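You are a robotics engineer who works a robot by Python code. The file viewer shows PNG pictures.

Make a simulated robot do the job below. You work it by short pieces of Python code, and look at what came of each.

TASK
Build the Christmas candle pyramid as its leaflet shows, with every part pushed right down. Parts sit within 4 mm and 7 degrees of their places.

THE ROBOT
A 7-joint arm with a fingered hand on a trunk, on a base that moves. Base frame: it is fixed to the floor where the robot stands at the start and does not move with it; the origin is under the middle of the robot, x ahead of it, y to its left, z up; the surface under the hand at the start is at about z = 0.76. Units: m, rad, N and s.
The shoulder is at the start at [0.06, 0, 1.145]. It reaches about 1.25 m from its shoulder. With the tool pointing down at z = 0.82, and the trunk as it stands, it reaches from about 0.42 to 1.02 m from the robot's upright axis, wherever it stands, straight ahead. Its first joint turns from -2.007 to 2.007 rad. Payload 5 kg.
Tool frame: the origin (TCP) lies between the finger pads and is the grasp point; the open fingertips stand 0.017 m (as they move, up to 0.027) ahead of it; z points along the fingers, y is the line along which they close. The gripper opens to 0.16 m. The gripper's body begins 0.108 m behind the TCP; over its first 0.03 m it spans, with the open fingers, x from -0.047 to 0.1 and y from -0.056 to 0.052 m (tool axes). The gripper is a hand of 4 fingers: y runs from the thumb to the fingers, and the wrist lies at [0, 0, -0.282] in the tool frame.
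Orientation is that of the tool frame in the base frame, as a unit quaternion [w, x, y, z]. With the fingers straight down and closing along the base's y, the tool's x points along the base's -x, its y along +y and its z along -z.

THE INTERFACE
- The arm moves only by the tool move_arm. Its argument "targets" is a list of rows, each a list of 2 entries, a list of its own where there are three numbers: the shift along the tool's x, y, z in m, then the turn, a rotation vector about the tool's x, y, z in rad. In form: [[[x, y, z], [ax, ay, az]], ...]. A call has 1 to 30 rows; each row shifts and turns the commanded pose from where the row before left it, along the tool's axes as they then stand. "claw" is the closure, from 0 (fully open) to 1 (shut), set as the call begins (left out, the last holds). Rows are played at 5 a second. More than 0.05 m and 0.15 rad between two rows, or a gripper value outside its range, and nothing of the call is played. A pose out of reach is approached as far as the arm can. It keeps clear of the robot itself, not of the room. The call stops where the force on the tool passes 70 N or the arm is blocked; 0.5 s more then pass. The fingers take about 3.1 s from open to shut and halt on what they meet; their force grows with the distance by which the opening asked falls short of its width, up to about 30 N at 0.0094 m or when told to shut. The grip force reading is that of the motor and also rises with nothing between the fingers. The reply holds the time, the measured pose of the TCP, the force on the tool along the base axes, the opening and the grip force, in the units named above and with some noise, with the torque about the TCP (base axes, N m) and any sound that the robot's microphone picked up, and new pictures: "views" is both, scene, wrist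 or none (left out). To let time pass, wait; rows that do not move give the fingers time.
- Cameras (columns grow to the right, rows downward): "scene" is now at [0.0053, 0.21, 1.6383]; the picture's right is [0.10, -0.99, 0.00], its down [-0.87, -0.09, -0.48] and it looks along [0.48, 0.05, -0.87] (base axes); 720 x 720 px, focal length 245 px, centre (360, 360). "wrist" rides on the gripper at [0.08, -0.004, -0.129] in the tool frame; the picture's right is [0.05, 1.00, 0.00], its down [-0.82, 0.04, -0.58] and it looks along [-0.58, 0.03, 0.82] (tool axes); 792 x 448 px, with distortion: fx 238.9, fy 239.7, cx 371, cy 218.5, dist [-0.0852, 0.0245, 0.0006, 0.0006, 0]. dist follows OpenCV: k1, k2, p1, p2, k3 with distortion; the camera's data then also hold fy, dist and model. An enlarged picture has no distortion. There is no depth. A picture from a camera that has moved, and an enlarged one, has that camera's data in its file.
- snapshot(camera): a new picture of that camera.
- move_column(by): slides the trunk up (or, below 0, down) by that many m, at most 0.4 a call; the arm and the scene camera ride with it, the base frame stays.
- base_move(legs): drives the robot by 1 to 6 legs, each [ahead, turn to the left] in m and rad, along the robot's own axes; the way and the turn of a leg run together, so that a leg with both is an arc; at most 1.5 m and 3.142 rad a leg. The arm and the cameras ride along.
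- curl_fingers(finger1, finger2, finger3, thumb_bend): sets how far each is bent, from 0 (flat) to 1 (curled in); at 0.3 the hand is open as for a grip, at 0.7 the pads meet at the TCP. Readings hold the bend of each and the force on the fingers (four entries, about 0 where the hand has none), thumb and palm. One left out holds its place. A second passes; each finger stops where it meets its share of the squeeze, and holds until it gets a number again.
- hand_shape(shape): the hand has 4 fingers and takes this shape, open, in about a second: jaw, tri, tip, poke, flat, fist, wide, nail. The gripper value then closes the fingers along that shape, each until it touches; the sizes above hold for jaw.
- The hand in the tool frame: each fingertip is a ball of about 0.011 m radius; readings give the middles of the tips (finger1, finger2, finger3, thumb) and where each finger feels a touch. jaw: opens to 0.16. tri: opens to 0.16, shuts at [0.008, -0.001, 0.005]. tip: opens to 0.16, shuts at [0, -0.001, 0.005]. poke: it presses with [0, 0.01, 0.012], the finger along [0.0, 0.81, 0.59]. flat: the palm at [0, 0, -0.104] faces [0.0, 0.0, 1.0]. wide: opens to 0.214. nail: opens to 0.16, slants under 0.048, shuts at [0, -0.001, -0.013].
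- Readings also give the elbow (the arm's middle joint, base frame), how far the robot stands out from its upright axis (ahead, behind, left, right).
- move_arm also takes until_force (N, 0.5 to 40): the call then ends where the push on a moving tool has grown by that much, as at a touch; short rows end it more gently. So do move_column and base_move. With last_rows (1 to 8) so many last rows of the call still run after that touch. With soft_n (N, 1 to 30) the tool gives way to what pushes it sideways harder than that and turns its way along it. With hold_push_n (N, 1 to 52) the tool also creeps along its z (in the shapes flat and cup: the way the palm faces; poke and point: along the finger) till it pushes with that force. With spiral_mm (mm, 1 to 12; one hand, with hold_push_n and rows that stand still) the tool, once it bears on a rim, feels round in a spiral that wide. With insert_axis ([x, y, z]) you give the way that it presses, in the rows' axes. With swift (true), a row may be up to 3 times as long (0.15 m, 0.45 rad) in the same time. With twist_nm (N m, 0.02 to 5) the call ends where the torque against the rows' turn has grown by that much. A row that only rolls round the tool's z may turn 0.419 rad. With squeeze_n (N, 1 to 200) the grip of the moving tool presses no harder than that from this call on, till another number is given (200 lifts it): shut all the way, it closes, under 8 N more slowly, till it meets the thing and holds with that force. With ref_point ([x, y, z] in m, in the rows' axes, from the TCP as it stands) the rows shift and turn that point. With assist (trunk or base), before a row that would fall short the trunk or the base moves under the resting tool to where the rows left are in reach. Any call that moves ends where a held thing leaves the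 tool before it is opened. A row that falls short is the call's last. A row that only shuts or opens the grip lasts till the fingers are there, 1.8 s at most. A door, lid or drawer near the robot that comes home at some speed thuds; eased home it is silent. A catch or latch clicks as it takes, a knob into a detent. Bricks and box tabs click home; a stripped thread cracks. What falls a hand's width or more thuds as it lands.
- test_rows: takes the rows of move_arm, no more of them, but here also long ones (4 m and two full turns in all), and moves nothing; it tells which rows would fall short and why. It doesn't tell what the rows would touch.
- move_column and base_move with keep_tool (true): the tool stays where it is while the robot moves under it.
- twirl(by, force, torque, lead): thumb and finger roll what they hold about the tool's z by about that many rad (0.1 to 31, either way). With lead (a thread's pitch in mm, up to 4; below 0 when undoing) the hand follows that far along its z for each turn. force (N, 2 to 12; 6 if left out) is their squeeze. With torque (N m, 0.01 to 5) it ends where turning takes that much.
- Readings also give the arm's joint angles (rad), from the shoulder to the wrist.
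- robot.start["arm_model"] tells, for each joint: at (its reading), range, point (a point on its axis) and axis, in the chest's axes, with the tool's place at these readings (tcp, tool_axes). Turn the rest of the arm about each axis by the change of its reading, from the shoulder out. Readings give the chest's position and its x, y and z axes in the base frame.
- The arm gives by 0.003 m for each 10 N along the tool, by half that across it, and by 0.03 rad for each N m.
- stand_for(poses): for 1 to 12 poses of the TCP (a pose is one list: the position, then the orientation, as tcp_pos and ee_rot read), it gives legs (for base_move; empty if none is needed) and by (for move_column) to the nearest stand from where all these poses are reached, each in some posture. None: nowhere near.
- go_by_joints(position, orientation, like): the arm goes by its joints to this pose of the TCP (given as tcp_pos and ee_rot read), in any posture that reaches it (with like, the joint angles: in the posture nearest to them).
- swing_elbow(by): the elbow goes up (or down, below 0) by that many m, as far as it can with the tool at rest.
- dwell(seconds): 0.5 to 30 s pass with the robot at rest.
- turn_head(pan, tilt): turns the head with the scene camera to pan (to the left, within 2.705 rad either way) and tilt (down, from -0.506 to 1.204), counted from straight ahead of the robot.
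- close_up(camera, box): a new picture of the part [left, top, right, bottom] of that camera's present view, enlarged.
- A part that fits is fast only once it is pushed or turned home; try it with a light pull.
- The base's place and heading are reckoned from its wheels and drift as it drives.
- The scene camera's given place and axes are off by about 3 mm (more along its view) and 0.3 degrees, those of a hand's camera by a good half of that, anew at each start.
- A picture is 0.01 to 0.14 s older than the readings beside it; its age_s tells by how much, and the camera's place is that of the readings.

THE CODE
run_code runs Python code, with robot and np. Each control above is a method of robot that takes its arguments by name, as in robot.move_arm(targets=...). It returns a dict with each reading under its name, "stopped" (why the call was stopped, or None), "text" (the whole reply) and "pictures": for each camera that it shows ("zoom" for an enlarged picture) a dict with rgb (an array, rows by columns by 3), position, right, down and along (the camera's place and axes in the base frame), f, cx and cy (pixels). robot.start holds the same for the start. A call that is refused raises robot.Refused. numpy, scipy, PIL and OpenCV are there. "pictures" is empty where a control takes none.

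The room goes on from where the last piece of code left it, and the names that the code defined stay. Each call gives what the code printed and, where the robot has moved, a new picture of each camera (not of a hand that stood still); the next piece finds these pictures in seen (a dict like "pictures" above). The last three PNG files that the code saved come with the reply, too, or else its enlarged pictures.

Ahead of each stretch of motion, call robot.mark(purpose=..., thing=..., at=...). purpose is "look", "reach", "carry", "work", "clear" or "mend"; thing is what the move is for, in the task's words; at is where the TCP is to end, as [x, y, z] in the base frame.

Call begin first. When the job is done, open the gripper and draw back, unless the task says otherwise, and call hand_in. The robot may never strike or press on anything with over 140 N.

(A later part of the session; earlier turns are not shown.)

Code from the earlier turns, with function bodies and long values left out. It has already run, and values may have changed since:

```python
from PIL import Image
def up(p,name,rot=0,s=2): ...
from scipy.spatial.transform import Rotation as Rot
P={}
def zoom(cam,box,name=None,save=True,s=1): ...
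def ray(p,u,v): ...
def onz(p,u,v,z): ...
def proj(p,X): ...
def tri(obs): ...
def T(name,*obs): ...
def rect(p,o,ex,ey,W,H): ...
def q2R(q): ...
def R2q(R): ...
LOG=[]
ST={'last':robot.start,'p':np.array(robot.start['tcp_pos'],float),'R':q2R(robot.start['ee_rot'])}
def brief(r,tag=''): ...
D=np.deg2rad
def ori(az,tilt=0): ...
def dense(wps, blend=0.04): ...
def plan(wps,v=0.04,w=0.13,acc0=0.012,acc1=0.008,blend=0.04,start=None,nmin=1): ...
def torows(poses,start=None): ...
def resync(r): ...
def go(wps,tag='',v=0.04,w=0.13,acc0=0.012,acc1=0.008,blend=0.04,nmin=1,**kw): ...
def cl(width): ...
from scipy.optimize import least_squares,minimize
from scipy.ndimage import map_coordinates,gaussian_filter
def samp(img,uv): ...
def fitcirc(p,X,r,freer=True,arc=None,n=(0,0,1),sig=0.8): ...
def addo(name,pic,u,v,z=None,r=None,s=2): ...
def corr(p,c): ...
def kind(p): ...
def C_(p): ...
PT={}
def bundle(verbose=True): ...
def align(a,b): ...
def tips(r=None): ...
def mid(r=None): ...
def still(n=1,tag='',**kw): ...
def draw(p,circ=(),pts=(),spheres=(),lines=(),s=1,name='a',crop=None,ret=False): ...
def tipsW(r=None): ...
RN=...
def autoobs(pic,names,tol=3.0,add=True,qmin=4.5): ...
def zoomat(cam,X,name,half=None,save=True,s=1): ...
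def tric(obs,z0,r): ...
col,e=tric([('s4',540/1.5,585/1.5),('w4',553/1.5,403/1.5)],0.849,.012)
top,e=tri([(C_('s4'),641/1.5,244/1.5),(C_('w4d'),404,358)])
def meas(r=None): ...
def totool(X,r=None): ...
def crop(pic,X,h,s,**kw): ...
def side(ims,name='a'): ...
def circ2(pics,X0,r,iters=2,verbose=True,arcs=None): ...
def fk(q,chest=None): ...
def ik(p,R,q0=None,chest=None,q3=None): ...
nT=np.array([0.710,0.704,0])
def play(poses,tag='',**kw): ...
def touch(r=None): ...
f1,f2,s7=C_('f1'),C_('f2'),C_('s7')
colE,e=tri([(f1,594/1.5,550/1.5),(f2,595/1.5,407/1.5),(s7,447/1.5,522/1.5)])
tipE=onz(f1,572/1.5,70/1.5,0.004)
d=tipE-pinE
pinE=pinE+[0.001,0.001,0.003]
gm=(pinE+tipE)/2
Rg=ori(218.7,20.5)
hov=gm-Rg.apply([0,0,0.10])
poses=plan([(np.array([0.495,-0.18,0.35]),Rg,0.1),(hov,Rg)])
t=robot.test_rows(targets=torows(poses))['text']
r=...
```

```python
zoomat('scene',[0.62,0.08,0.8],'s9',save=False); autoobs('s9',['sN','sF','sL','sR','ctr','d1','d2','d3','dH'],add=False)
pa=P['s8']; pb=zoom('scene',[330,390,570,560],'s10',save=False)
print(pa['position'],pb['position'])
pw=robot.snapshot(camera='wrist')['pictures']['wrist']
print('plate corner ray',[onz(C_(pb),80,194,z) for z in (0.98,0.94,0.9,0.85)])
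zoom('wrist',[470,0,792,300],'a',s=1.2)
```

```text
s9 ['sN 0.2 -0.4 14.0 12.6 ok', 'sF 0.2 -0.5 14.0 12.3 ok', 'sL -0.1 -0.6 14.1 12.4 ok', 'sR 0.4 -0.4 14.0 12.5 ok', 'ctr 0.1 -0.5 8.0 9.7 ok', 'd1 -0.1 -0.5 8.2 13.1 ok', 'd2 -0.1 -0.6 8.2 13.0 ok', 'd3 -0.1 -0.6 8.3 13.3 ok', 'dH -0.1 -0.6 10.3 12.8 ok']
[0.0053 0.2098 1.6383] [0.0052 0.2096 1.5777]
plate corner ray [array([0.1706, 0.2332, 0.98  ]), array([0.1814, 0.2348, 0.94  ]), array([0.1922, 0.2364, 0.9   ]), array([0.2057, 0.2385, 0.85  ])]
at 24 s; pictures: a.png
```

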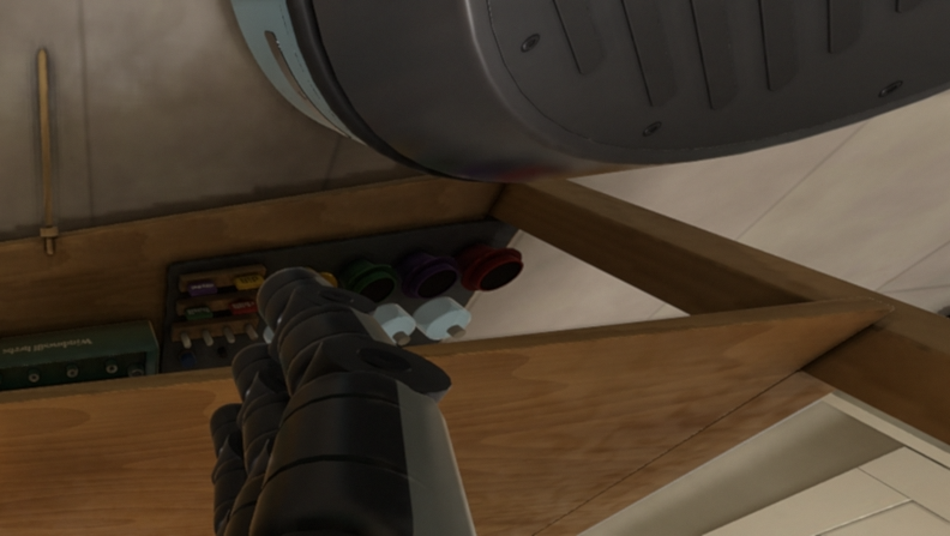

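```python
ST['p']=np.array([0.48,-0.195,0.503])
poses=plan([(np.array([0.495,-0.18,0.35]),Rg,0.1),(hov,Rg)])
r=play(poses,'hover',claw=cl(0.05),assist='trunk')
print([l for l in r['text'].split('\n') if 'reach' in l or 'trunk' in l])
print(r['joint angles'],r['elbow'],r['chest position'],0.351-np.array(r['elbow'])@nT,r['fingertips'])
zoom('wrist',[190,30,570,245],'f3',s=1.5)
```

```text
hover t 27.9 tcp [ 0.4917 -0.1724  0.1711] err_mm [ 0.2  0.7 33.5] rot_mrad [-2. -1.  4.] F [0.9, -0.2, 0.1] Tq [0.0, 0.02, 0.03] w 0.0495 gf 0.1 ff [0.0, 0.0, 0.0, 0.1, 0.1, 0.0] stop None
["out of reach, approached as far as the arm can: row 12 (row 12: the arm would meet the robot's body; short by 0.017 m and 0.0 rad)", 'trunk travel left (down, up): [-0.44, 0.55]']
[0.511, 1.876, -0.059, 1.443, -0.897, -0.499, -1.878] [0.4602, -0.227, 0.896] [0.0004, -0.0004, 1.0866] 0.184066 [[0.0306, 0.0348, 0.0059], [-0.0006, 0.0346, 0.0059], [-0.03, 0.0343, 0.0055], [0.0001, -0.0374, 0.0039]]
at 28 s; pictures: scene, wrist, f3.png
```

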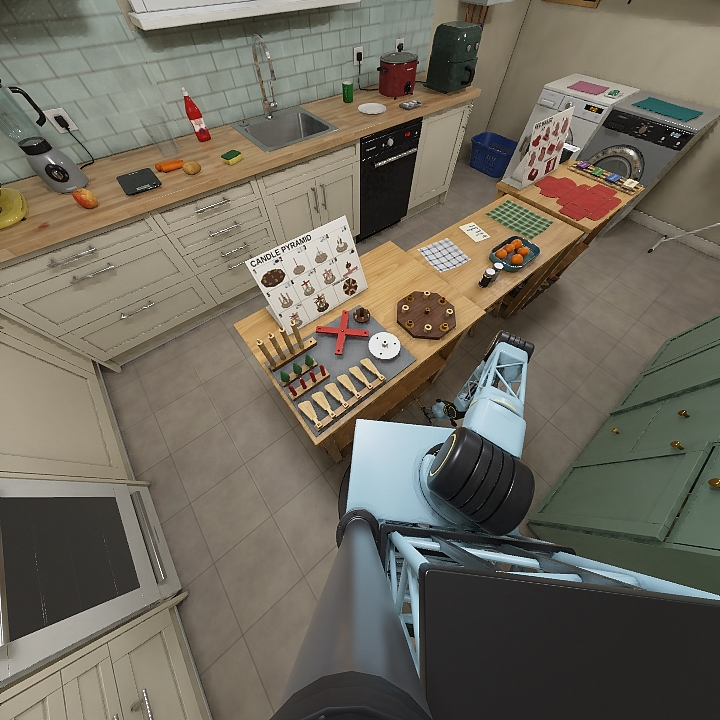

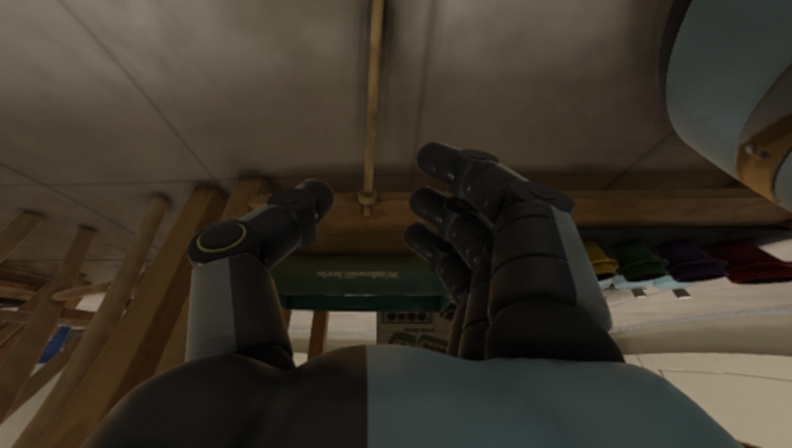

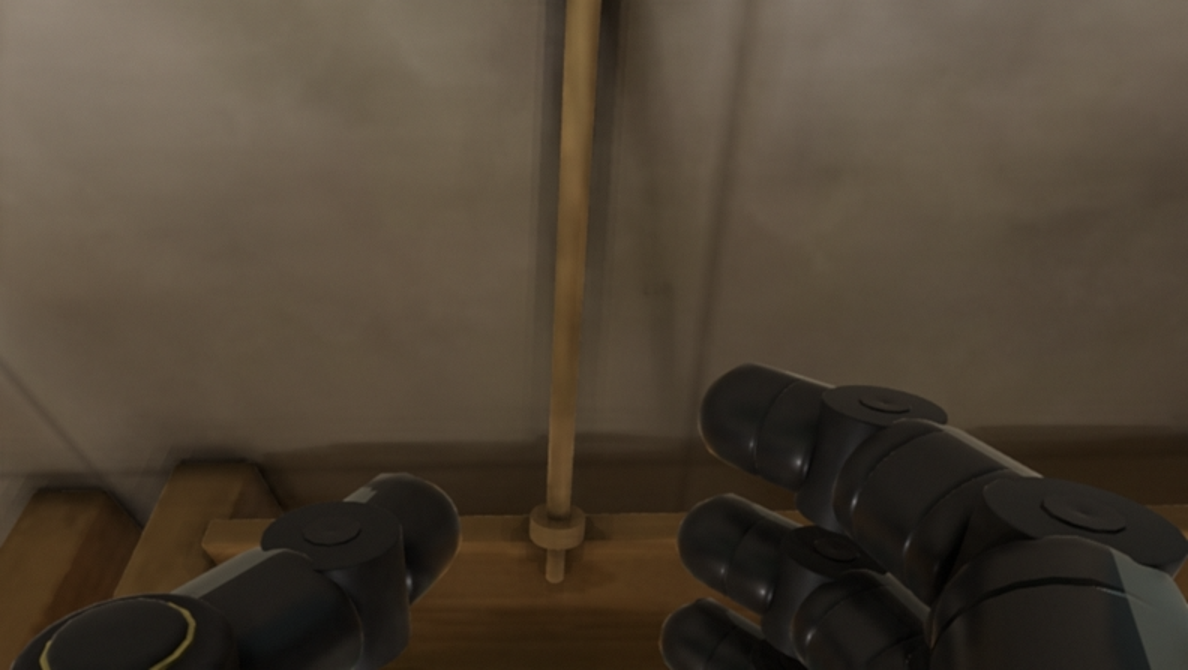

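```python
f3=C_('f3')
pinE,e=tri([(f1,597/1.5,605/1.5),(f2,598/1.5,443/1.5),(f3,555/1.5,580/1.5)]);print('pin',pinE,e)
colE,e=tri([(f1,594/1.5,550/1.5),(f2,595/1.5,407/1.5),(f3,557/1.5,528/1.5)]);print('collar',colE,e)
ST['p']=np.array(r['tcp_pos'])
r=robot.move_column(by=-0.09); print([l for l in r['text'].split('\n') if 'reach' in l or 'trunk' in l]); brief(r,'col')
```

```text
pin [ 0.6015 -0.0849  0.081 ] [np.float64(1.1), np.float64(0.8), np.float64(0.4)]
collar [ 0.5821 -0.1015  0.071 ] [np.float64(1.4), np.float64(1.3), np.float64(0.2)]
['trunk travel left (down, up): [-0.35, 0.64]']
col t 29.6 tcp [ 0.493  -0.1721  0.081 ] err_mm [  1.3   0.3 -90.1] rot_mrad [-2. -4.  6.] F [-0.6, 0.1, -0.6] Tq [0.02, 0.02, 0.02] w 0.0495 gf 0.0 ff [0.0, 0.1, 0.0, 0.0, 0.0, 0.1] stop None
at 30 s; pictures: scene, wrist
```

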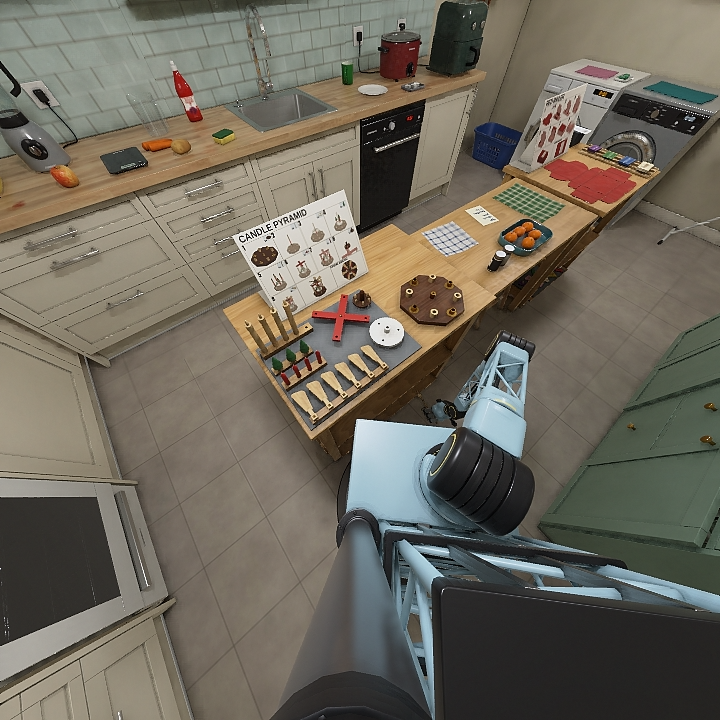

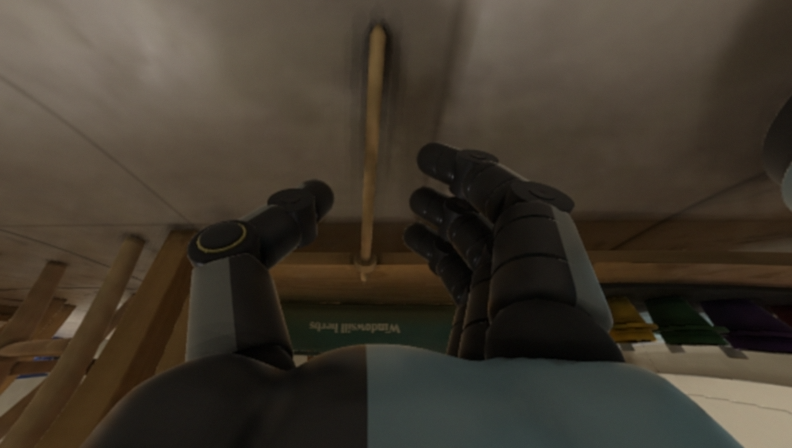

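```python
ST['p']=ST['p']+[0,0,-0.09]
zoom('wrist',[310,0,442,74],'f4a',save=False); zoom('wrist',[300,225,432,299],'f4b',save=False)
def bright(pic,g=2.2): return Image.fromarray(np.clip(P[pic]['rgb'].astype(float)*g,0,255).astype(np.uint8))
side([bright('f4a').crop((200,0,600,447)),bright('f4b').crop((200,0,600,447)),bright('f1').crop((330,20,430,120)).resize((400,400),Image.BICUBIC)])
```

```text
at 30 s; pictures: a.png
```

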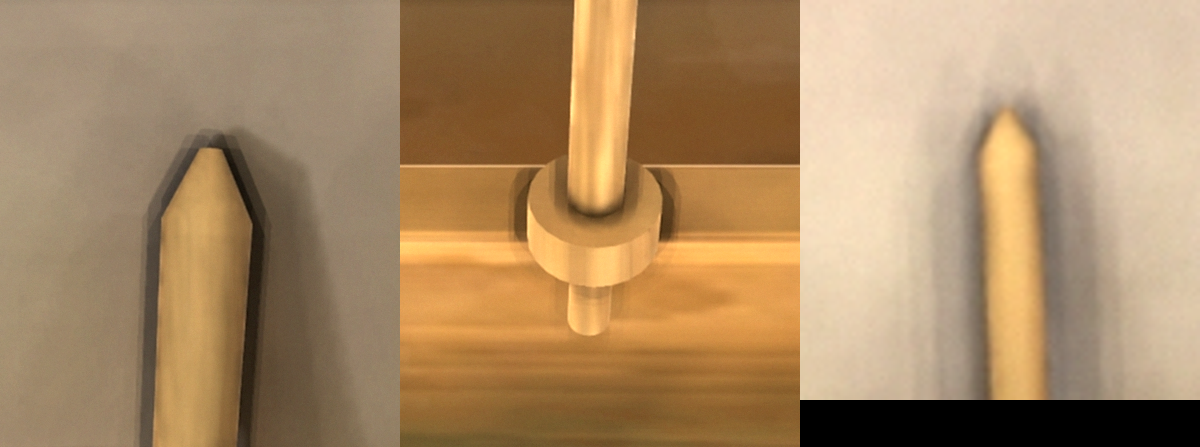

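```python
f4a,f4b=C_('f4a'),C_('f4b')
tipE,e=tri([(f4a,411,148),(f1,381.2,47),(f2,583/1.5,90/1.5)]);print('tip',tipE,e)
print(onz(f4a,411,148,0.0015))
colF,e=tri([(f4b,395,201),(f3,557/1.5,519/1.5),(f1,594/1.5,541/1.5)]);print('collar face',colF,e,np.linalg.norm(colF-tipE))
pinE,e=tri([(f4b,389,322),(f3,555/1.5,578/1.5),(f1,597/1.5,605/1.5)]);print('pin',pinE,e,np.linalg.norm(pinE-colF))
d=tipE-colF;print(np.rad2deg(np.arctan2(d[1],d[0])),np.rad2deg(np.arcsin(-d[2]/np.linalg.norm(d))))
print(totool(tipE),totool(colF),totool(pinE))
```

```text
tip [ 0.4361 -0.2195 -0.0031] [np.float64(0.4), np.float64(1.4), np.float64(1.0)]
[ 0.4355 -0.2206  0.0015]
collar face [ 0.5796 -0.103   0.0668] [np.float64(1.0), np.float64(1.4), np.float64(1.3)] 0.19757325181640356
pin [ 0.6023 -0.0843  0.0782] [np.float64(0.8), np.float64(0.9), np.float64(1.1)] 0.031581346838322165
-140.9240133494982 20.731486512347463
[ 0.0989 -0.0007  0.0527] [-0.0987 -0.0008  0.0522] [-0.1303 -0.0007  0.052 ]
at 30 s; pictures: none, as the robot has not moved
```

```python
def sil(q,A,B,r,ts):
    A=np.array(A);B=np.array(B);a=(B-A)/np.linalg.norm(B-A);X=A+np.outer(ts,B-A)
    v=q['position']-A;v=v-(v@a)*a;dist=np.linalg.norm(v);v/=dist;n=np.cross(a,v)
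    s=r/dist;c=np.sqrt(1-s*s)
    return [X+r*(s*v+sg*c*n) for sg in (1,-1)]
def edges(q,A,B,r,t0,t1,n=30,win=6):
    img=gaussian_filter(q['rgb'].astype(float),(0.8,0.8,0));H,W=img.shape[:2];out=[]
    for side_,S in enumerate(sil(q,A,B,r,np.linspace(t0,t1,n))):
        uv=proj(q,S);tg=uv[-1]-uv[0];tg/=np.linalg.norm(tg);nr=np.array([-tg[1],tg[0]]);ss=np.arange(-win,win+.01,.25)
        for p_ in uv:
            if not(win+3<p_[0]<W-win-3 and win+3<p_[1]<H-win-3): continue
            pr=sum(samp(img,p_+np.outer(ss,nr)+k*tg) for k in(-2,0,2))/3; g=np.linalg.norm(np.gradient(pr,axis=0),axis=1)*4
            g=gaussian_filter(g,2);i=np.argmax(g)
            if 1<i<len(ss)-2 and g[i]>3: out.append((side_,p_+nr*ss[i],g[i]))
    return out
def fitcyl(views,A,B,r,freer=False,prior=0.01,wins=(8,4),verbose=True):
    A=np.array(A,float);B=np.array(B,float)
    a=(B-A)/np.linalg.norm(B-A);e1=np.cross(a,[0.3,0.9,0.1]);e1/=np.linalg.norm(e1);e2=np.cross(a,e1);x=np.zeros(5)
    def un(x): return A+x[0]*e1+x[1]*e2,B+x[2]*e1+x[3]*e2,r+(x[4] if freer else 0)
    for win in wins:
        E=[(C_(p),edges(C_(p),*un(x),t0,t1,win=win)) for p,t0,t1 in views]
        def f(x):
            res=[]
            for q,ed in E:
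                S=[proj(q,s) for s in sil(q,*un(x),np.array([0.3,0.7]))]
                for sd,p_,g in ed:
                    tg=S[sd][1]-S[sd][0];tg/=np.linalg.norm(tg);res.append((p_-S[sd][0])@np.array([-tg[1],tg[0]]))
            return np.r_[res,x/prior]
        s=least_squares(f,x,x_scale=1e-3,loss='cauchy',f_scale=0.6);x=s.x
    if verbose: print('cyl n',[len(e) for _,e in E],'med res',np.round(np.median(np.abs(s.fun[:-5])),2),'dia',round(un(x)[2]*2000,2))
    return un(x)
# diameter from the earlier views with known depth
fitcyl([('w4',0.05,0.5),('w4d',0.6,0.78),('s4',0.1,0.7)],col,top,0.0048,freer=True,prior=0.0005)
fitcyl([('w3',0.5,0.94)],PT['collar'],PT['shaft'],0.0048,freer=True,prior=0.0003)
zoom('wrist',[240,10,510,162],'f4c',save=False); zoom('wrist',[240,120,510,272],'f4d',save=False)
for rr in (0.0047,0.0048,0.0049):
    A,B,_=fitcyl([('f4a',0.8,0.95),('f4c',0.5,0.95),('f4d',0.1,0.6),('f4b',0.05,0.2)],colF,tipE,rr); print(totool(A),totool(B))
```

```text
cyl n [60, 49, 59] med res 0.21 dia 9.96
cyl n [60] med res 0.03 dia 9.9
cyl n [33, 40, 60, 59] med res 0.15 dia 9.4
[-0.0986 -0.0015  0.0408] [ 0.0989 -0.0013  0.039 ]
cyl n [33, 39, 60, 59] med res 0.07 dia 9.6
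[-0.0987 -0.0015  0.0443] [ 0.0989 -0.0013  0.0426]
cyl n [34, 38, 60, 60] med res 0.03 dia 9.8
[-0.0987 -0.0014  0.0478] [ 0.0989 -0.0012  0.0461]
at 30 s; pictures: 094_zoom.png, 095_zoom.png
```

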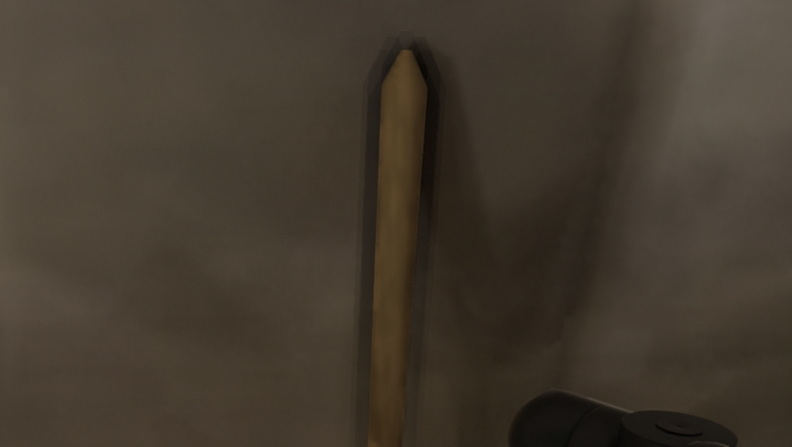

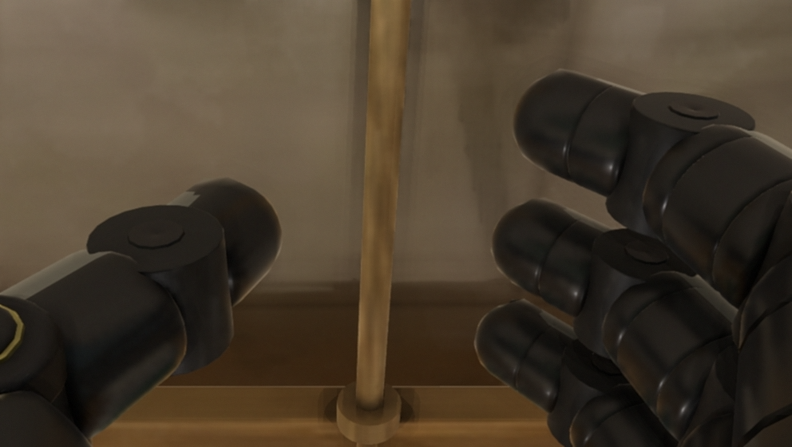

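```python
def zoom(cam,box,name=None,save=True,s=1):
    r=robot.close_up(camera=cam,box=[float(b) for b in box]); p=r['pictures']['zoom']
    if name:
        P[name]=p
        if save: 
            im=Image.fromarray(p['rgb'])
            if s!=1: im=im.resize((int(im.width*s),int(im.height*s)),Image.BICUBIC)
            im.save(name+'.png')
    return p
A,B,_=fitcyl([('f4a',0.8,0.95),('f4c',0.5,0.95),('f4d',0.1,0.6),('f4b',0.05,0.2)],colF,tipE,0.004965)
rodA,rodB=A,B; a=(B-A)/np.linalg.norm(B-A)
g=A+a*0.079; pm,Rm=meas(); Rg=align(Rm.apply([1,0,0]),a)*Rm
tcp=g-Rg.apply([0,-0.0005,0.0043]); print(tcp)
r=robot.move_column(by=-0.07,keep_tool=True); print([l for l in r['text'].split('\n') if 'reach' in l or 'trunk' in l]); brief(r,'col')
pm,Rm=meas(); ST['p'],ST['R']=pm,Rm
r=go([(tcp-Rg.apply([0,0,0.02]),Rg,0.015),(tcp,Rg)],'onto',claw=cl(0.03),acc0=0.005,acc1=0.003); print([l for l in r['text'].split('\n') if 'reach' in l],r['fingertips'])
zoom('wrist',[240,10,510,162],'f5c',save=False); zoom('wrist',[240,130,510,282],'f5d',save=True)
pm,Rm=meas()
A,B,_=fitcyl([('f5c',0.55,0.9),('f5d',0.1,0.6)],rodA,rodB,0.004965); print(totool(A),totool(B))
```

```text
cyl n [34, 42, 60, 60] med res 0.01 dia 9.93
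[ 0.5202 -0.1512  0.0457]
['trunk travel left (down, up): [-0.28, 0.71]']
col t 31.4 tcp [ 0.4929 -0.172   0.0809] err_mm [ 1.2  0.4 -0.2] rot_mrad [-2. -4.  6.] F [0.3, -0.6, -0.5] Tq [0.0, 0.02, -0.01] w 0.0495 gf 0.1 ff [0.0, 0.1, 0.0, 0.1, 0.1, 0.1] stop None
onto t 33.4 tcp [ 0.5186 -0.1523  0.0446] err_mm [-1.6 -1.1 -1.1] rot_mrad [ 3.  4. -1.] F [-0.6, 0.6, 1.2] Tq [0.03, 0.0, -0.03] w 0.0297 gf 0.0 ff [0.0, 0.0, 0.0, 0.0, 0.0, 0.0] stop None
[] [[0.03, 0.0256, 0.0076], [0.0007, 0.0249, 0.0057], [-0.0298, 0.0254, 0.0061], [-0.0005, -0.0268, 0.0037]]
cyl n [55, 60] med res 0.2 dia 9.93
[-0.0812 -0.0004  0.0045] [ 0.1164 -0.0009  0.004 ]
at 33 s; pictures: scene, wrist, f5d.png
```

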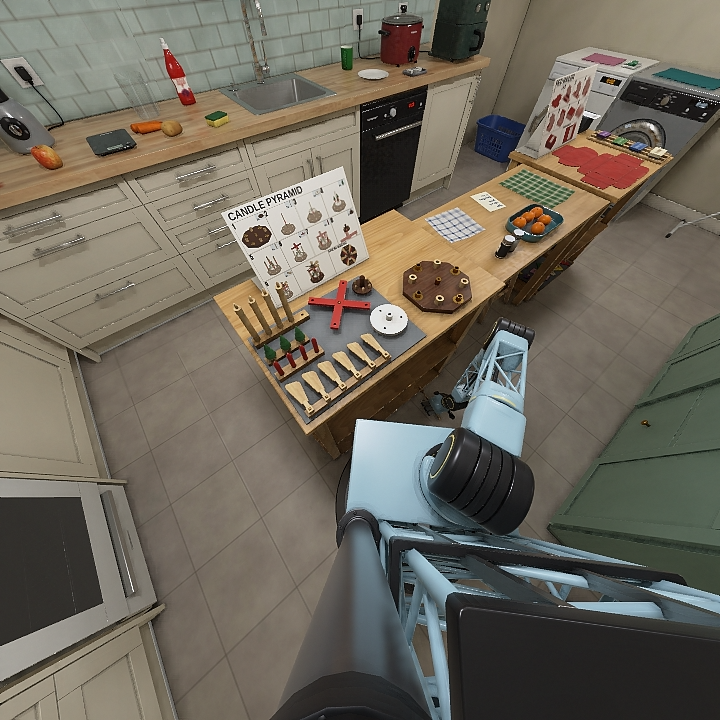

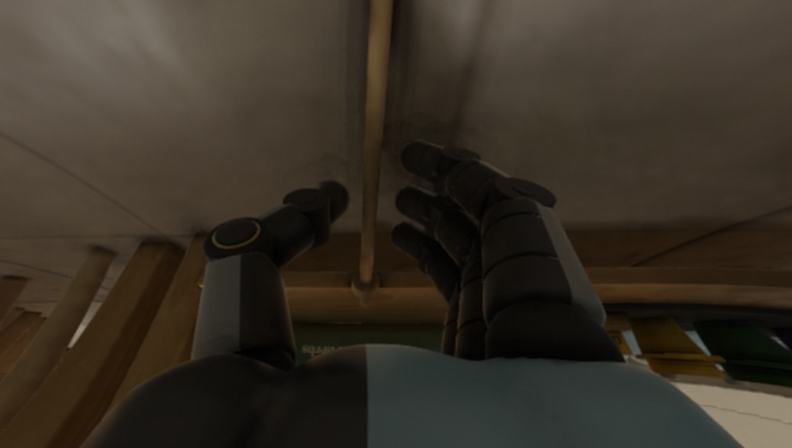

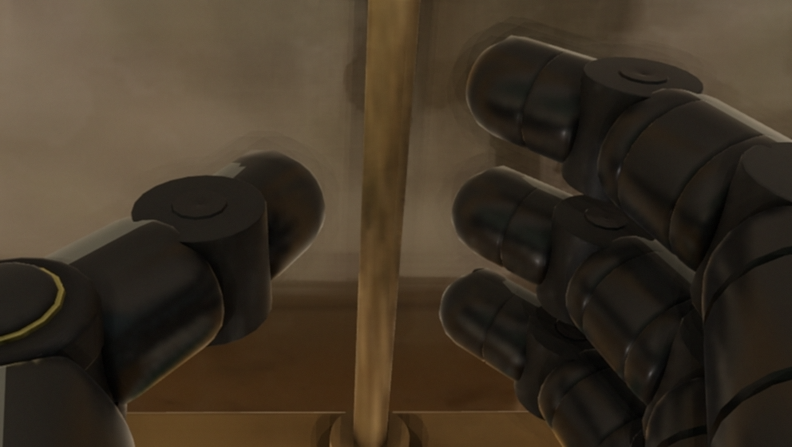

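```python
r=still(3,'close',claw=1,squeeze_n=12); print(r['fingertips']); print(touch())
zoom('wrist',[240,10,510,162],'f6c',save=False); zoom('wrist',[240,130,510,282],'f6d',save=True)
A,B,_=fitcyl([('f6c',0.6,0.9),('f6d',0.05,0.25)],rodA,rodB,0.004965); print(totool(A),totool(B))
```

```text
close t 35.3 tcp [ 0.5187 -0.1522  0.0444] err_mm [-1.5 -1.  -1.3] rot_mrad [ 3.  4. -1.] F [0.1, 0.2, 0.4] Tq [0.0, -0.03, 0.0] w 0.0045 gf 11.9 ff [3.6, 3.8, 3.2, 0.1, 11.3, 0.1] stop None
[[0.0301, 0.0102, 0.0072], [0.0001, 0.0108, 0.0067], [-0.0296, 0.0126, 0.0059], [0.0001, -0.0161, 0.0042]]
 [[0.0297, 0.0018, 0.004], [0.0003, 0.004, 0.0043], [-0.0314, 0.005, 0.0025], [-0.0005, -0.0061, 0.0029]]
cyl n [39, 56] med res 0.11 dia 9.93
[-0.0812  0.0014  0.0367] [ 0.1165 -0.0037 -0.0335]
at 35 s; pictures: scene, wrist, f6d.png
```

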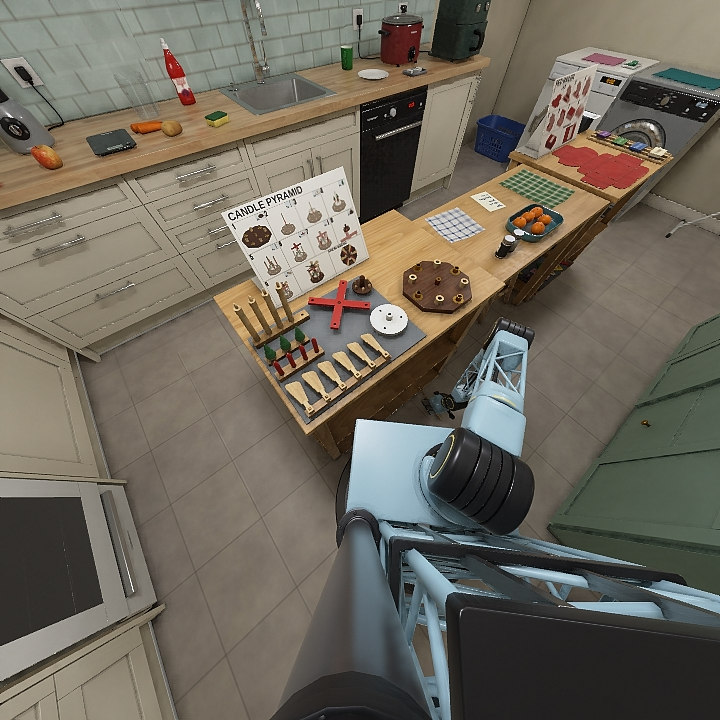

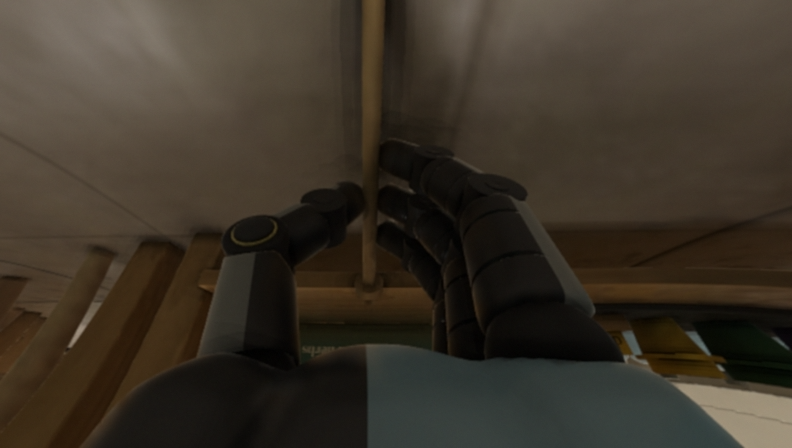

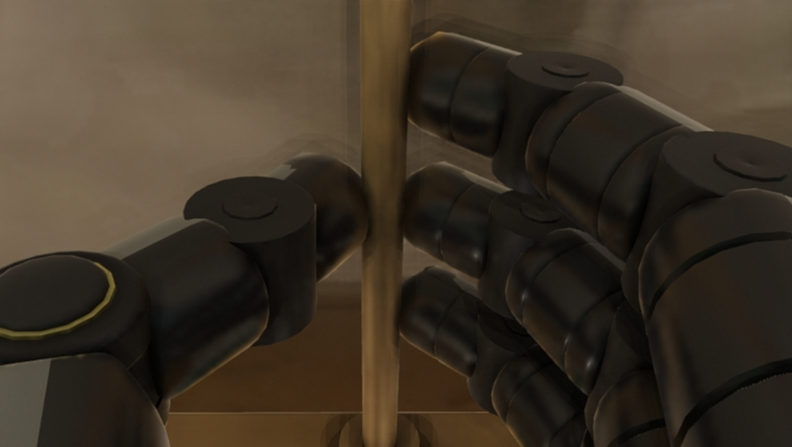

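```python
import re,json
def tou(r=None):
    t=touch(r); return [None if x is None else np.array(x) for x in json.loads(re.sub(r'-(?=\s*[,\]])','null',t))] if t else None
def rodfit():
    zoom('wrist',[240,10,510,162],'f6c',save=False); zoom('wrist',[300,215,440,295],'f6d',save=False)
    pm,Rm=meas(); A0=pm+Rm.apply([-0.081,0.0008,0.003]);B0=pm+Rm.apply([0.1165,-0.0035,0.003])
    A,B,_=fitcyl([('f6c',0.66,0.9),('f6d',0.03,0.15)],A0,B0,0.004965,wins=(10,4)); print(totool(A),totool(B))
rodfit()
for i in range(3):
    r=robot.dwell(seconds=0.7); ST['last']=r; ft=np.array(r['fingertips']); T_=np.array(tou()); print(r['time'],'ball z',ft[:,2],'touch z',T_[:,2],'y',ft[:,1],r['width'])
rodfit()
Image.fromarray(P['f6d']['rgb']).resize((200,113)).save('a.png')
```

```text
cyl n [59, 35] med res 0.82 dia 9.93
[-0.081   0.0005  0.0049] [ 0.1165 -0.0044  0.0023]
36.0 ball z [0.0072 0.0056 0.0059 0.0042] touch z [0.0038 0.0041 0.003  0.0025] y [ 0.0102  0.0113  0.0126 -0.0161] 0.0046
36.7 ball z [0.0072 0.0056 0.0059 0.0042] touch z [0.0037 0.0037 0.0026 0.0025] y [ 0.0102  0.0113  0.0126 -0.0161] 0.0046
37.4 ball z [0.0072 0.0056 0.0059 0.0042] touch z [0.0044 0.0037 0.0032 0.0027] y [ 0.0102  0.0113  0.0126 -0.0161] 0.0046
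cyl n [55, 60] med res 0.03 dia 9.93
[-0.081   0.0025  0.0028] [ 0.1165 -0.005   0.0027]
at 37 s; pictures: scene, wrist, a.png
```

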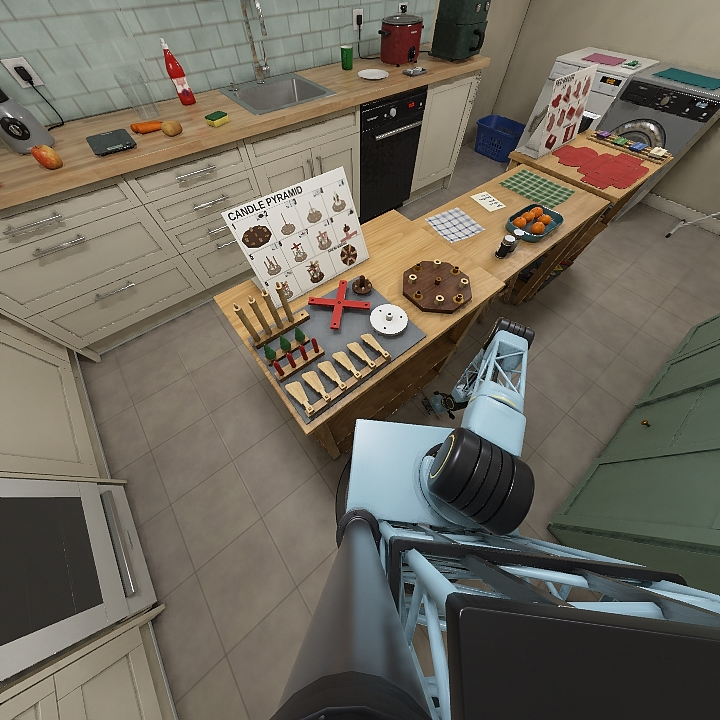

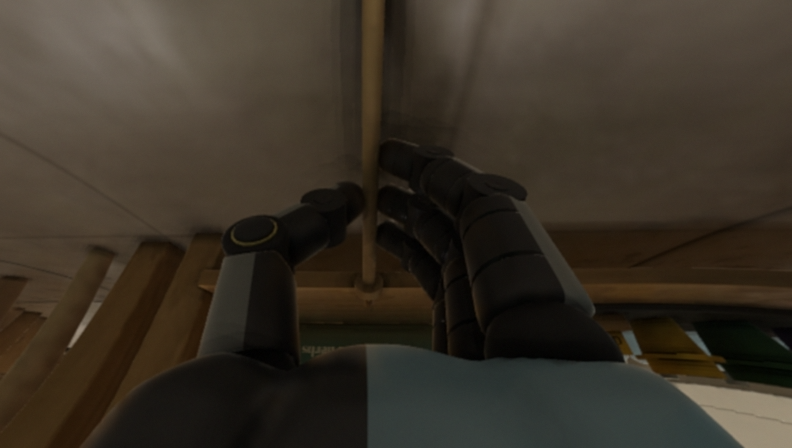

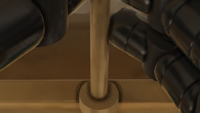

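```python
r=still(1,'loosen',claw=cl(0.018))
r=play([(ST['p']-ST['R'].apply([0,0,0.002]),ST['R'])]*2,'back')
rodfit()
r=still(2,'close',claw=1,squeeze_n=12); ft=np.array(r['fingertips']); T_=np.array(tou()); print('ball z',ft[:,2],'touch z',T_[:,2],'y',ft[:,1])
rodfit(); Image.fromarray(P['f6d']['rgb']).resize((200,113)).save('a.png')
```

```text
loosen t 38.8 tcp [ 0.5187 -0.1522  0.0445] err_mm [-1.5 -1.  -1.2] rot_mrad [ 3.  4. -1.] F [0.4, -0.4, 0.0] Tq [-0.01, -0.01, -0.01] w 0.018 gf 0.1 ff [0.0, 0.0, 0.0, 0.1, 0.0, 0.0] stop None
back t 39.4 tcp [ 0.5192 -0.1516  0.0468] err_mm [-0.5  0.  -0.8] rot_mrad [ 3.  4. -1.] F [1.0, -0.2, -0.1] Tq [0.04, 0.01, -0.03] w 0.0186 gf 0.1 ff [0.1, 0.0, 0.1, 0.0, 0.0, 0.0] stop None
cyl n [54, 37] med res 0.63 dia 9.93
[-0.081   0.0011  0.0079] [ 0.1165 -0.0039  0.0061]
close t 40.7 tcp [ 0.5195 -0.1518  0.0468] err_mm [-0.2 -0.2 -0.8] rot_mrad [ 3.  4. -1.] F [0.2, 0.8, -1.4] Tq [0.0, 0.01, 0.02] w 0.0052 gf 12.2 ff [4.0, 2.0, 4.3, 0.0, 10.3, 0.0] stop None
ball z [0.0068 0.0057 0.0072 0.0047] touch z [0.0062 0.0049 0.0062 0.005 ] y [ 0.0121  0.0135  0.0123 -0.016 ]
cyl n [30, 60] med res 0.68 dia 9.93
[-0.081  -0.0002  0.0071] [ 0.1165 -0.0031  0.001 ]
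at 41 s; pictures: scene, wrist, a.png
```

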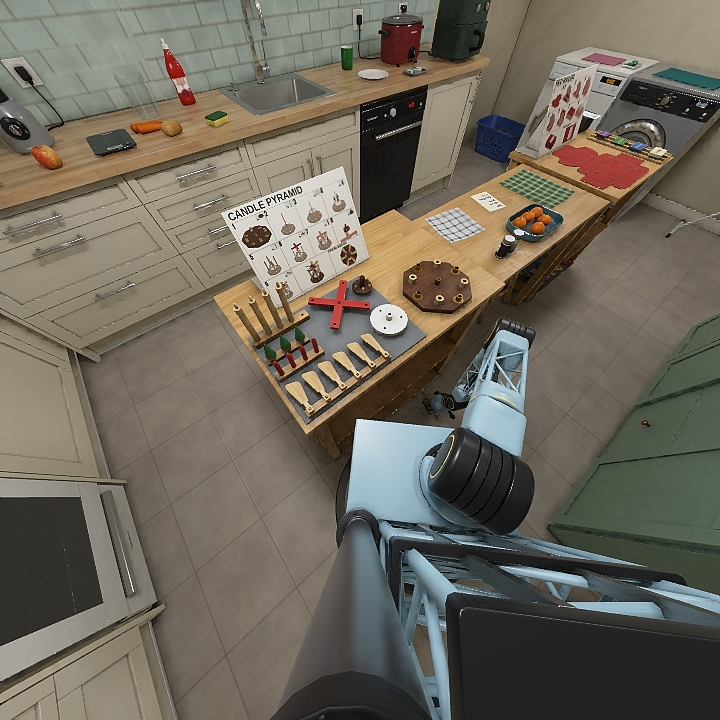

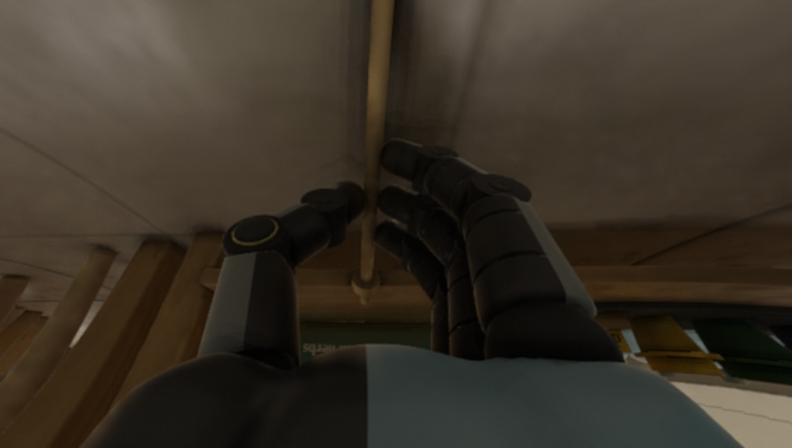

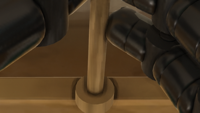

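```python
def Rr(az,t,roll): return ori(az,t)*Rot.from_rotvec([0,0,D(roll)])
p0=ST['p'].copy();R0=ST['R']
wps=[(p0-R0.apply([0,0,0.04]),R0,0.02),([0.50,-0.245,0.17],R0,0.06),([0.52,-0.26,0.36],Rr(226,40,40),0.08),([0.54,-0.28,0.55],Rr(233,65,110),0.08),([0.56,-0.27,0.74],Rr(240,90,180))]
poses=plan(wps,v=0.04,w=0.145,acc0=0.005)
print(len(poses),(Rr(240,90,180)*ori(60,-90).inv()).magnitude())
print('max d of rod',np.round([max((p+R.apply([x,0,0.005]))@nT for x in(-0.115,0.117)) for p,R in poses],2))
t=robot.test_rows(targets=torows([(np.array(w[0]),w[1]) for w in wps]))['text']; print(t.split('fingertips')[0])
if 'every row' in t:
    robot.mark(purpose='mend',thing='shaft',at=[0.70,0.0,0.89])
    r=play(poses,'rise'); print(r['joint angles'],r['elbow'],touch(),r['fingertips'])
```

```text
33 3.815760786470701e-16
max d of rod [0.37 0.37 0.36 0.36 0.34 0.33 0.31 0.3  0.29 0.28 0.28 0.27 0.26 0.25 0.24 0.23 0.23 0.22 0.21 0.2  0.2  0.19 0.2  0.2  0.2  0.21 0.21 0.21 0.21
 0.21 0.21 0.21 0.21]
would fall short: row 5 (row 5: the arm would meet the robot's body; short by 0.07 m and 0.454 rad; another posture of the arm reaches the last pose; with assist the robot looks for a place from which the rows are in reach)
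at 41 s; pictures: scene, wrist
```

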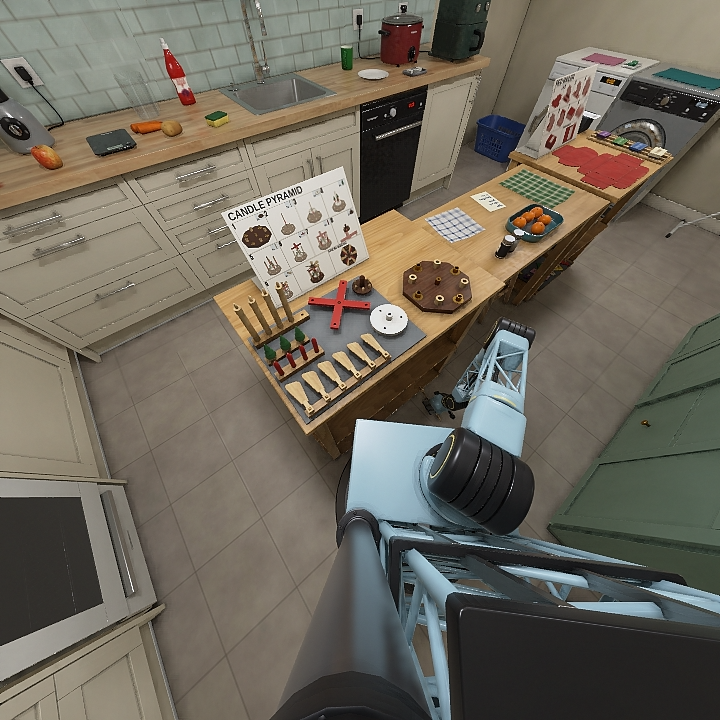

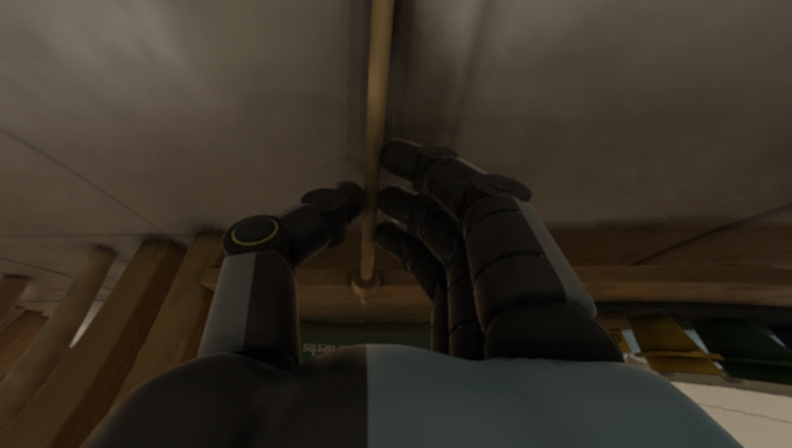

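```python
def test(wps,tag=''):
    t=robot.test_rows(targets=torows([(np.array(w[0],float),w[1]) for w in wps]))['text'].split('fingertips')[0].strip(); print(tag,t[:230]); return 'every row' in t
pre=[(p0-R0.apply([0,0,0.04]),R0,0.02),([0.50,-0.245,0.17],R0,0.06)]
for psi in (60,40,20):
  for tl in (90,80):
    az=180+psi
    test(pre+[([0.54,-0.25,0.36],Rr(219+(az-219)*.3,35,60)),([0.60,-0.28,0.55],Rr(219+(az-219)*.6,50,130)),([0.63,-0.27,0.74],Rr(az,70,180)),([0.70,0,0.74],Rr(az,tl,180)),([0.70,0,0.67],Rr(az,tl,180))],f'{psi} {tl}')
for psi in (60,40,20):
    q,e=ik(np.array([0.70,0,0.89]),ori(psi,-90),q0=[0.4,1.0,0,2.1,-1.2,-1.4,1.8],chest=[0,0,1.1457]); print(psi,q,e)
```

```text
60 90 every row is in reach
60 80 every row is in reach
40 90 every row is in reach
40 80 every row is in reach
20 90 every row is in reach
20 80 every row is in reach
60 [ 0.4542  1.0798  0.      1.9487 -1.5018 -1.5629  1.6835] 6.322028732358462e-13
40 [ 0.4029  1.0585 -0.      2.166  -1.1023 -1.6082  1.4968] 1.9748844147931097e-13
20 [ 0.2506  1.0705  0.      2.3191 -0.6141 -1.7749  1.4287] 8.154355507273964e-15
at 41 s; pictures: scene, wrist
```

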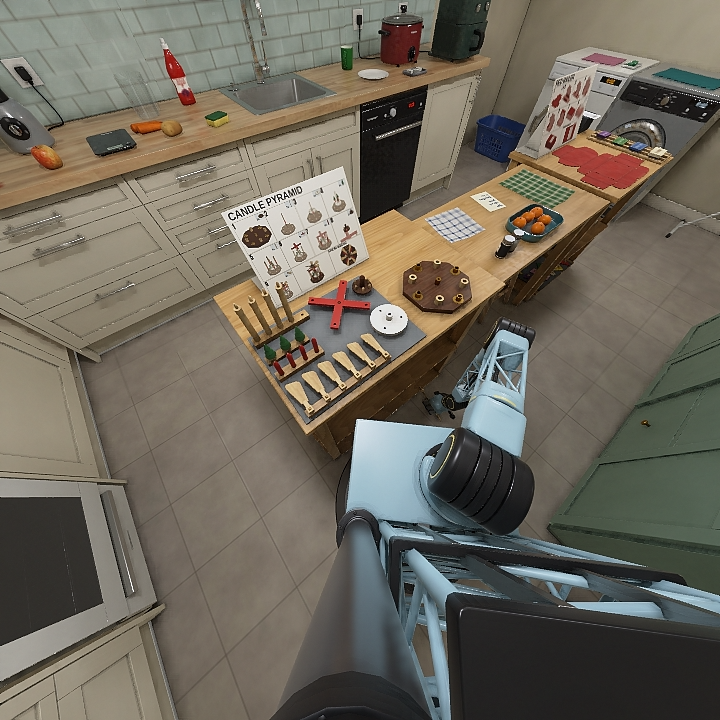

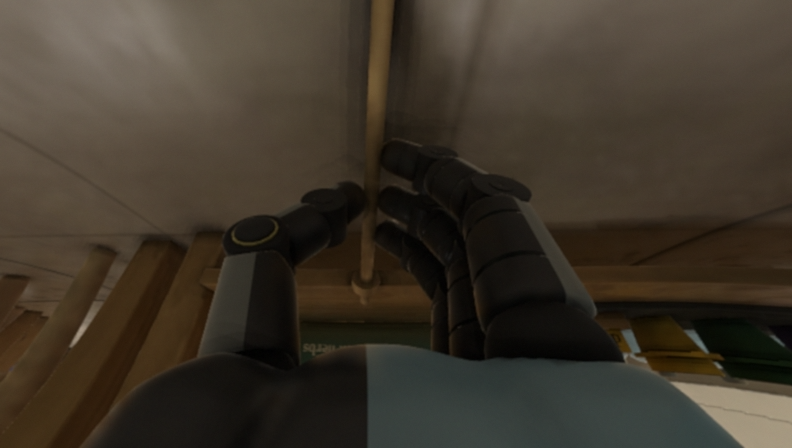

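```python
wps=pre+[([0.54,-0.25,0.36],Rr(225,35,60),0.08),([0.59,-0.28,0.55],Rr(232,50,130),0.08),([0.62,-0.28,0.76],Rr(240,70,180))]
poses=plan(wps,v=0.045,w=0.148,acc0=0.005,acc1=0.012)
print(len(poses),'max d of rod',np.round([max((p+R.apply([x,0,0.005]))@nT for x in(-0.115,0.117)) for p,R in poses],2))
robot.mark(purpose='mend',thing='shaft',at=[0.70,0.0,0.89])
r=play(poses,'rise'); print([l for l in r['text'].split('\n') if 'reach' in l],r['joint angles'],r['elbow'],touch(),r['fingertips'])
if not r['stopped'] and np.linalg.norm(np.array(r['tcp_pos'])-ST['p'])<0.005 and r['finger forces'][4]>5:
    z0=r['chest position'][2]
    r=robot.move_column(by=0.22); ST['p']=ST['p']+[0,0,0.22]; brief(r,'col'); print([l for l in r['text'].split('\n') if 'reach' in l or 'trunk' in l],touch())
```

```text
31 max d of rod [0.37 0.37 0.36 0.36 0.34 0.33 0.31 0.3  0.3  0.29 0.29 0.28 0.27 0.27 0.26 0.25 0.24 0.23 0.22 0.23 0.24 0.25 0.26 0.27 0.27 0.28 0.28 0.28 0.29
 0.29 0.29]
rise t 47.7 tcp [ 0.622  -0.2812  0.7543] err_mm [ 2.8 -1.2  0.2] rot_mrad [-1.  7.  1.] F [0.0, -0.2, -0.6] Tq [0.01, 0.03, -0.02] w 0.0049 gf 11.6 ff [4.9, 1.7, 5.4, 0.1, 12.1, 0.0] stop None
rise t 48.3 tcp [ 0.6224 -0.2807  0.7616] err_mm [ 2.4 -0.7  1.6] rot_mrad [ 1.  6. -1.] F [-0.3, 0.5, 1.2] Tq [0.03, 0.0, -0.01] w 0.0049 gf 11.7 ff [4.9, 1.8, 5.4, 0.1, 12.1, 0.0] stop None
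[] [0.464, 0.913, -0.553, 1.785, -1.787, -1.765, 1.962] [0.4245, -0.2063, 1.2009]  [[0.0294, 0.0036, 0.006], [0.0, 0.0039, 0.0055], [-0.0303, 0.0028, 0.0059], [0.0001, -0.0063, 0.0052]] [[0.0308, 0.0121, 0.0068], [-0.0001, 0.0135, 0.0057], [-0.0297, 0.0106, 0.0071], [-0.0002, -0.016, 0.0047]]
col t 51.3 tcp [ 0.6231 -0.2809  0.9811] err_mm [ 3.1 -0.9  1.1] rot_mrad [-0.  5. -2.] F [0.2, 0.2, 0.2] Tq [-0.02, -0.03, 0.01] w 0.0049 gf 11.9 ff [4.9, 1.7, 5.4, 0.1, 12.1, 0.1] stop None
['trunk travel left (down, up): [-0.5, 0.49]']  [[0.0299, 0.0043, 0.0061], [-0.0001, 0.0037, 0.0053], [-0.0299, 0.0028, 0.0061], [0.0001, -0.0057, 0.0049]]
at 51 s; pictures: scene, wrist
```

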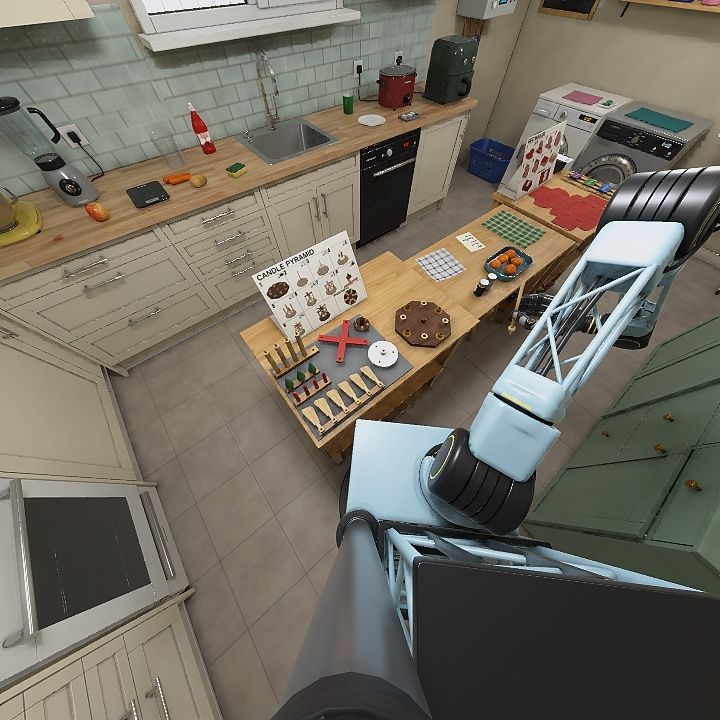

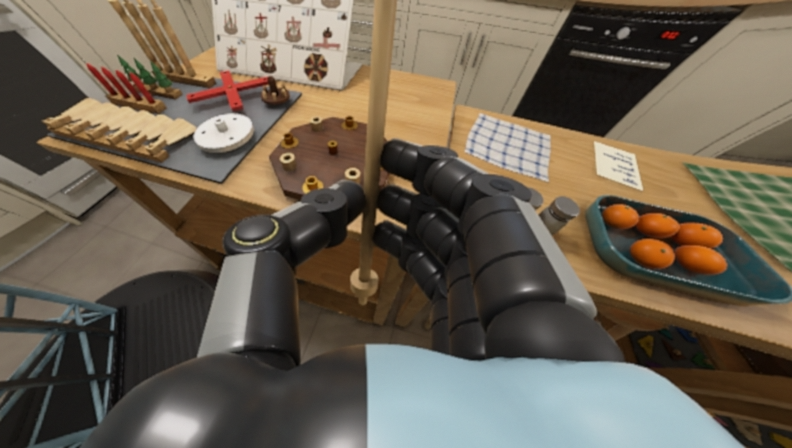

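```python
zoom('wrist',[250,105,390,205],'w7a',save=False); autoobs('w7a',['sN','sF','sL','sR','ctr','cNL','cFR'],tol=8)
zoom('wrist',[170,70,330,165],'w7b',save=False); autoobs('w7b',['dH','d1','d2','d3','xC','xR','xN'],tol=8)
zoom('wrist',[298,250,430,324],'w7c',save=False); zoom('wrist',[290,10,470,130],'w7d',save=False)
zoomat('scene',meas()[0],'s7',save=False)
side([draw('w7a',circ=[(PT[k],RN[k]) for k in ['sN','sF','sL','sR','ctr']],ret=True,crop=(100,0,700,447)),draw('w7c',ret=True,crop=(250,0,550,447)),draw('s7',ret=True,crop=(210,80,510,560))])
```

```text
w7a ['sN -3.8 -5.3 14.0 10.9 ok', 'sF 1.0 0.1 14.3 1.6 NO', 'sL -5.0 0.2 19.8 6.5 NO', 'sR -3.2 -5.5 14.0 10.6 ok', 'ctr -6.1 -0.7 12.9 5.6 NO', 'cNL -1.2 -3.1 16.5 6.9 NO', 'cFR -2.5 -5.1 9.3 2.4 NO']
w7b ['dH -0.0 -2.3 15.4 6.4 NO', 'd1 -4.3 -4.5 8.1 12.2 ok', 'd2 -4.6 -5.0 8.0 12.5 ok', 'd3 -4.6 -4.8 8.1 12.7 ok', 'xC -1.6 -4.9 9.0 7.1 NO', 'xR -3.8 -3.9 8.6 9.3 ok', 'xN -3.9 -3.6 8.7 9.5 ok']
at 51 s; pictures: a.png
```

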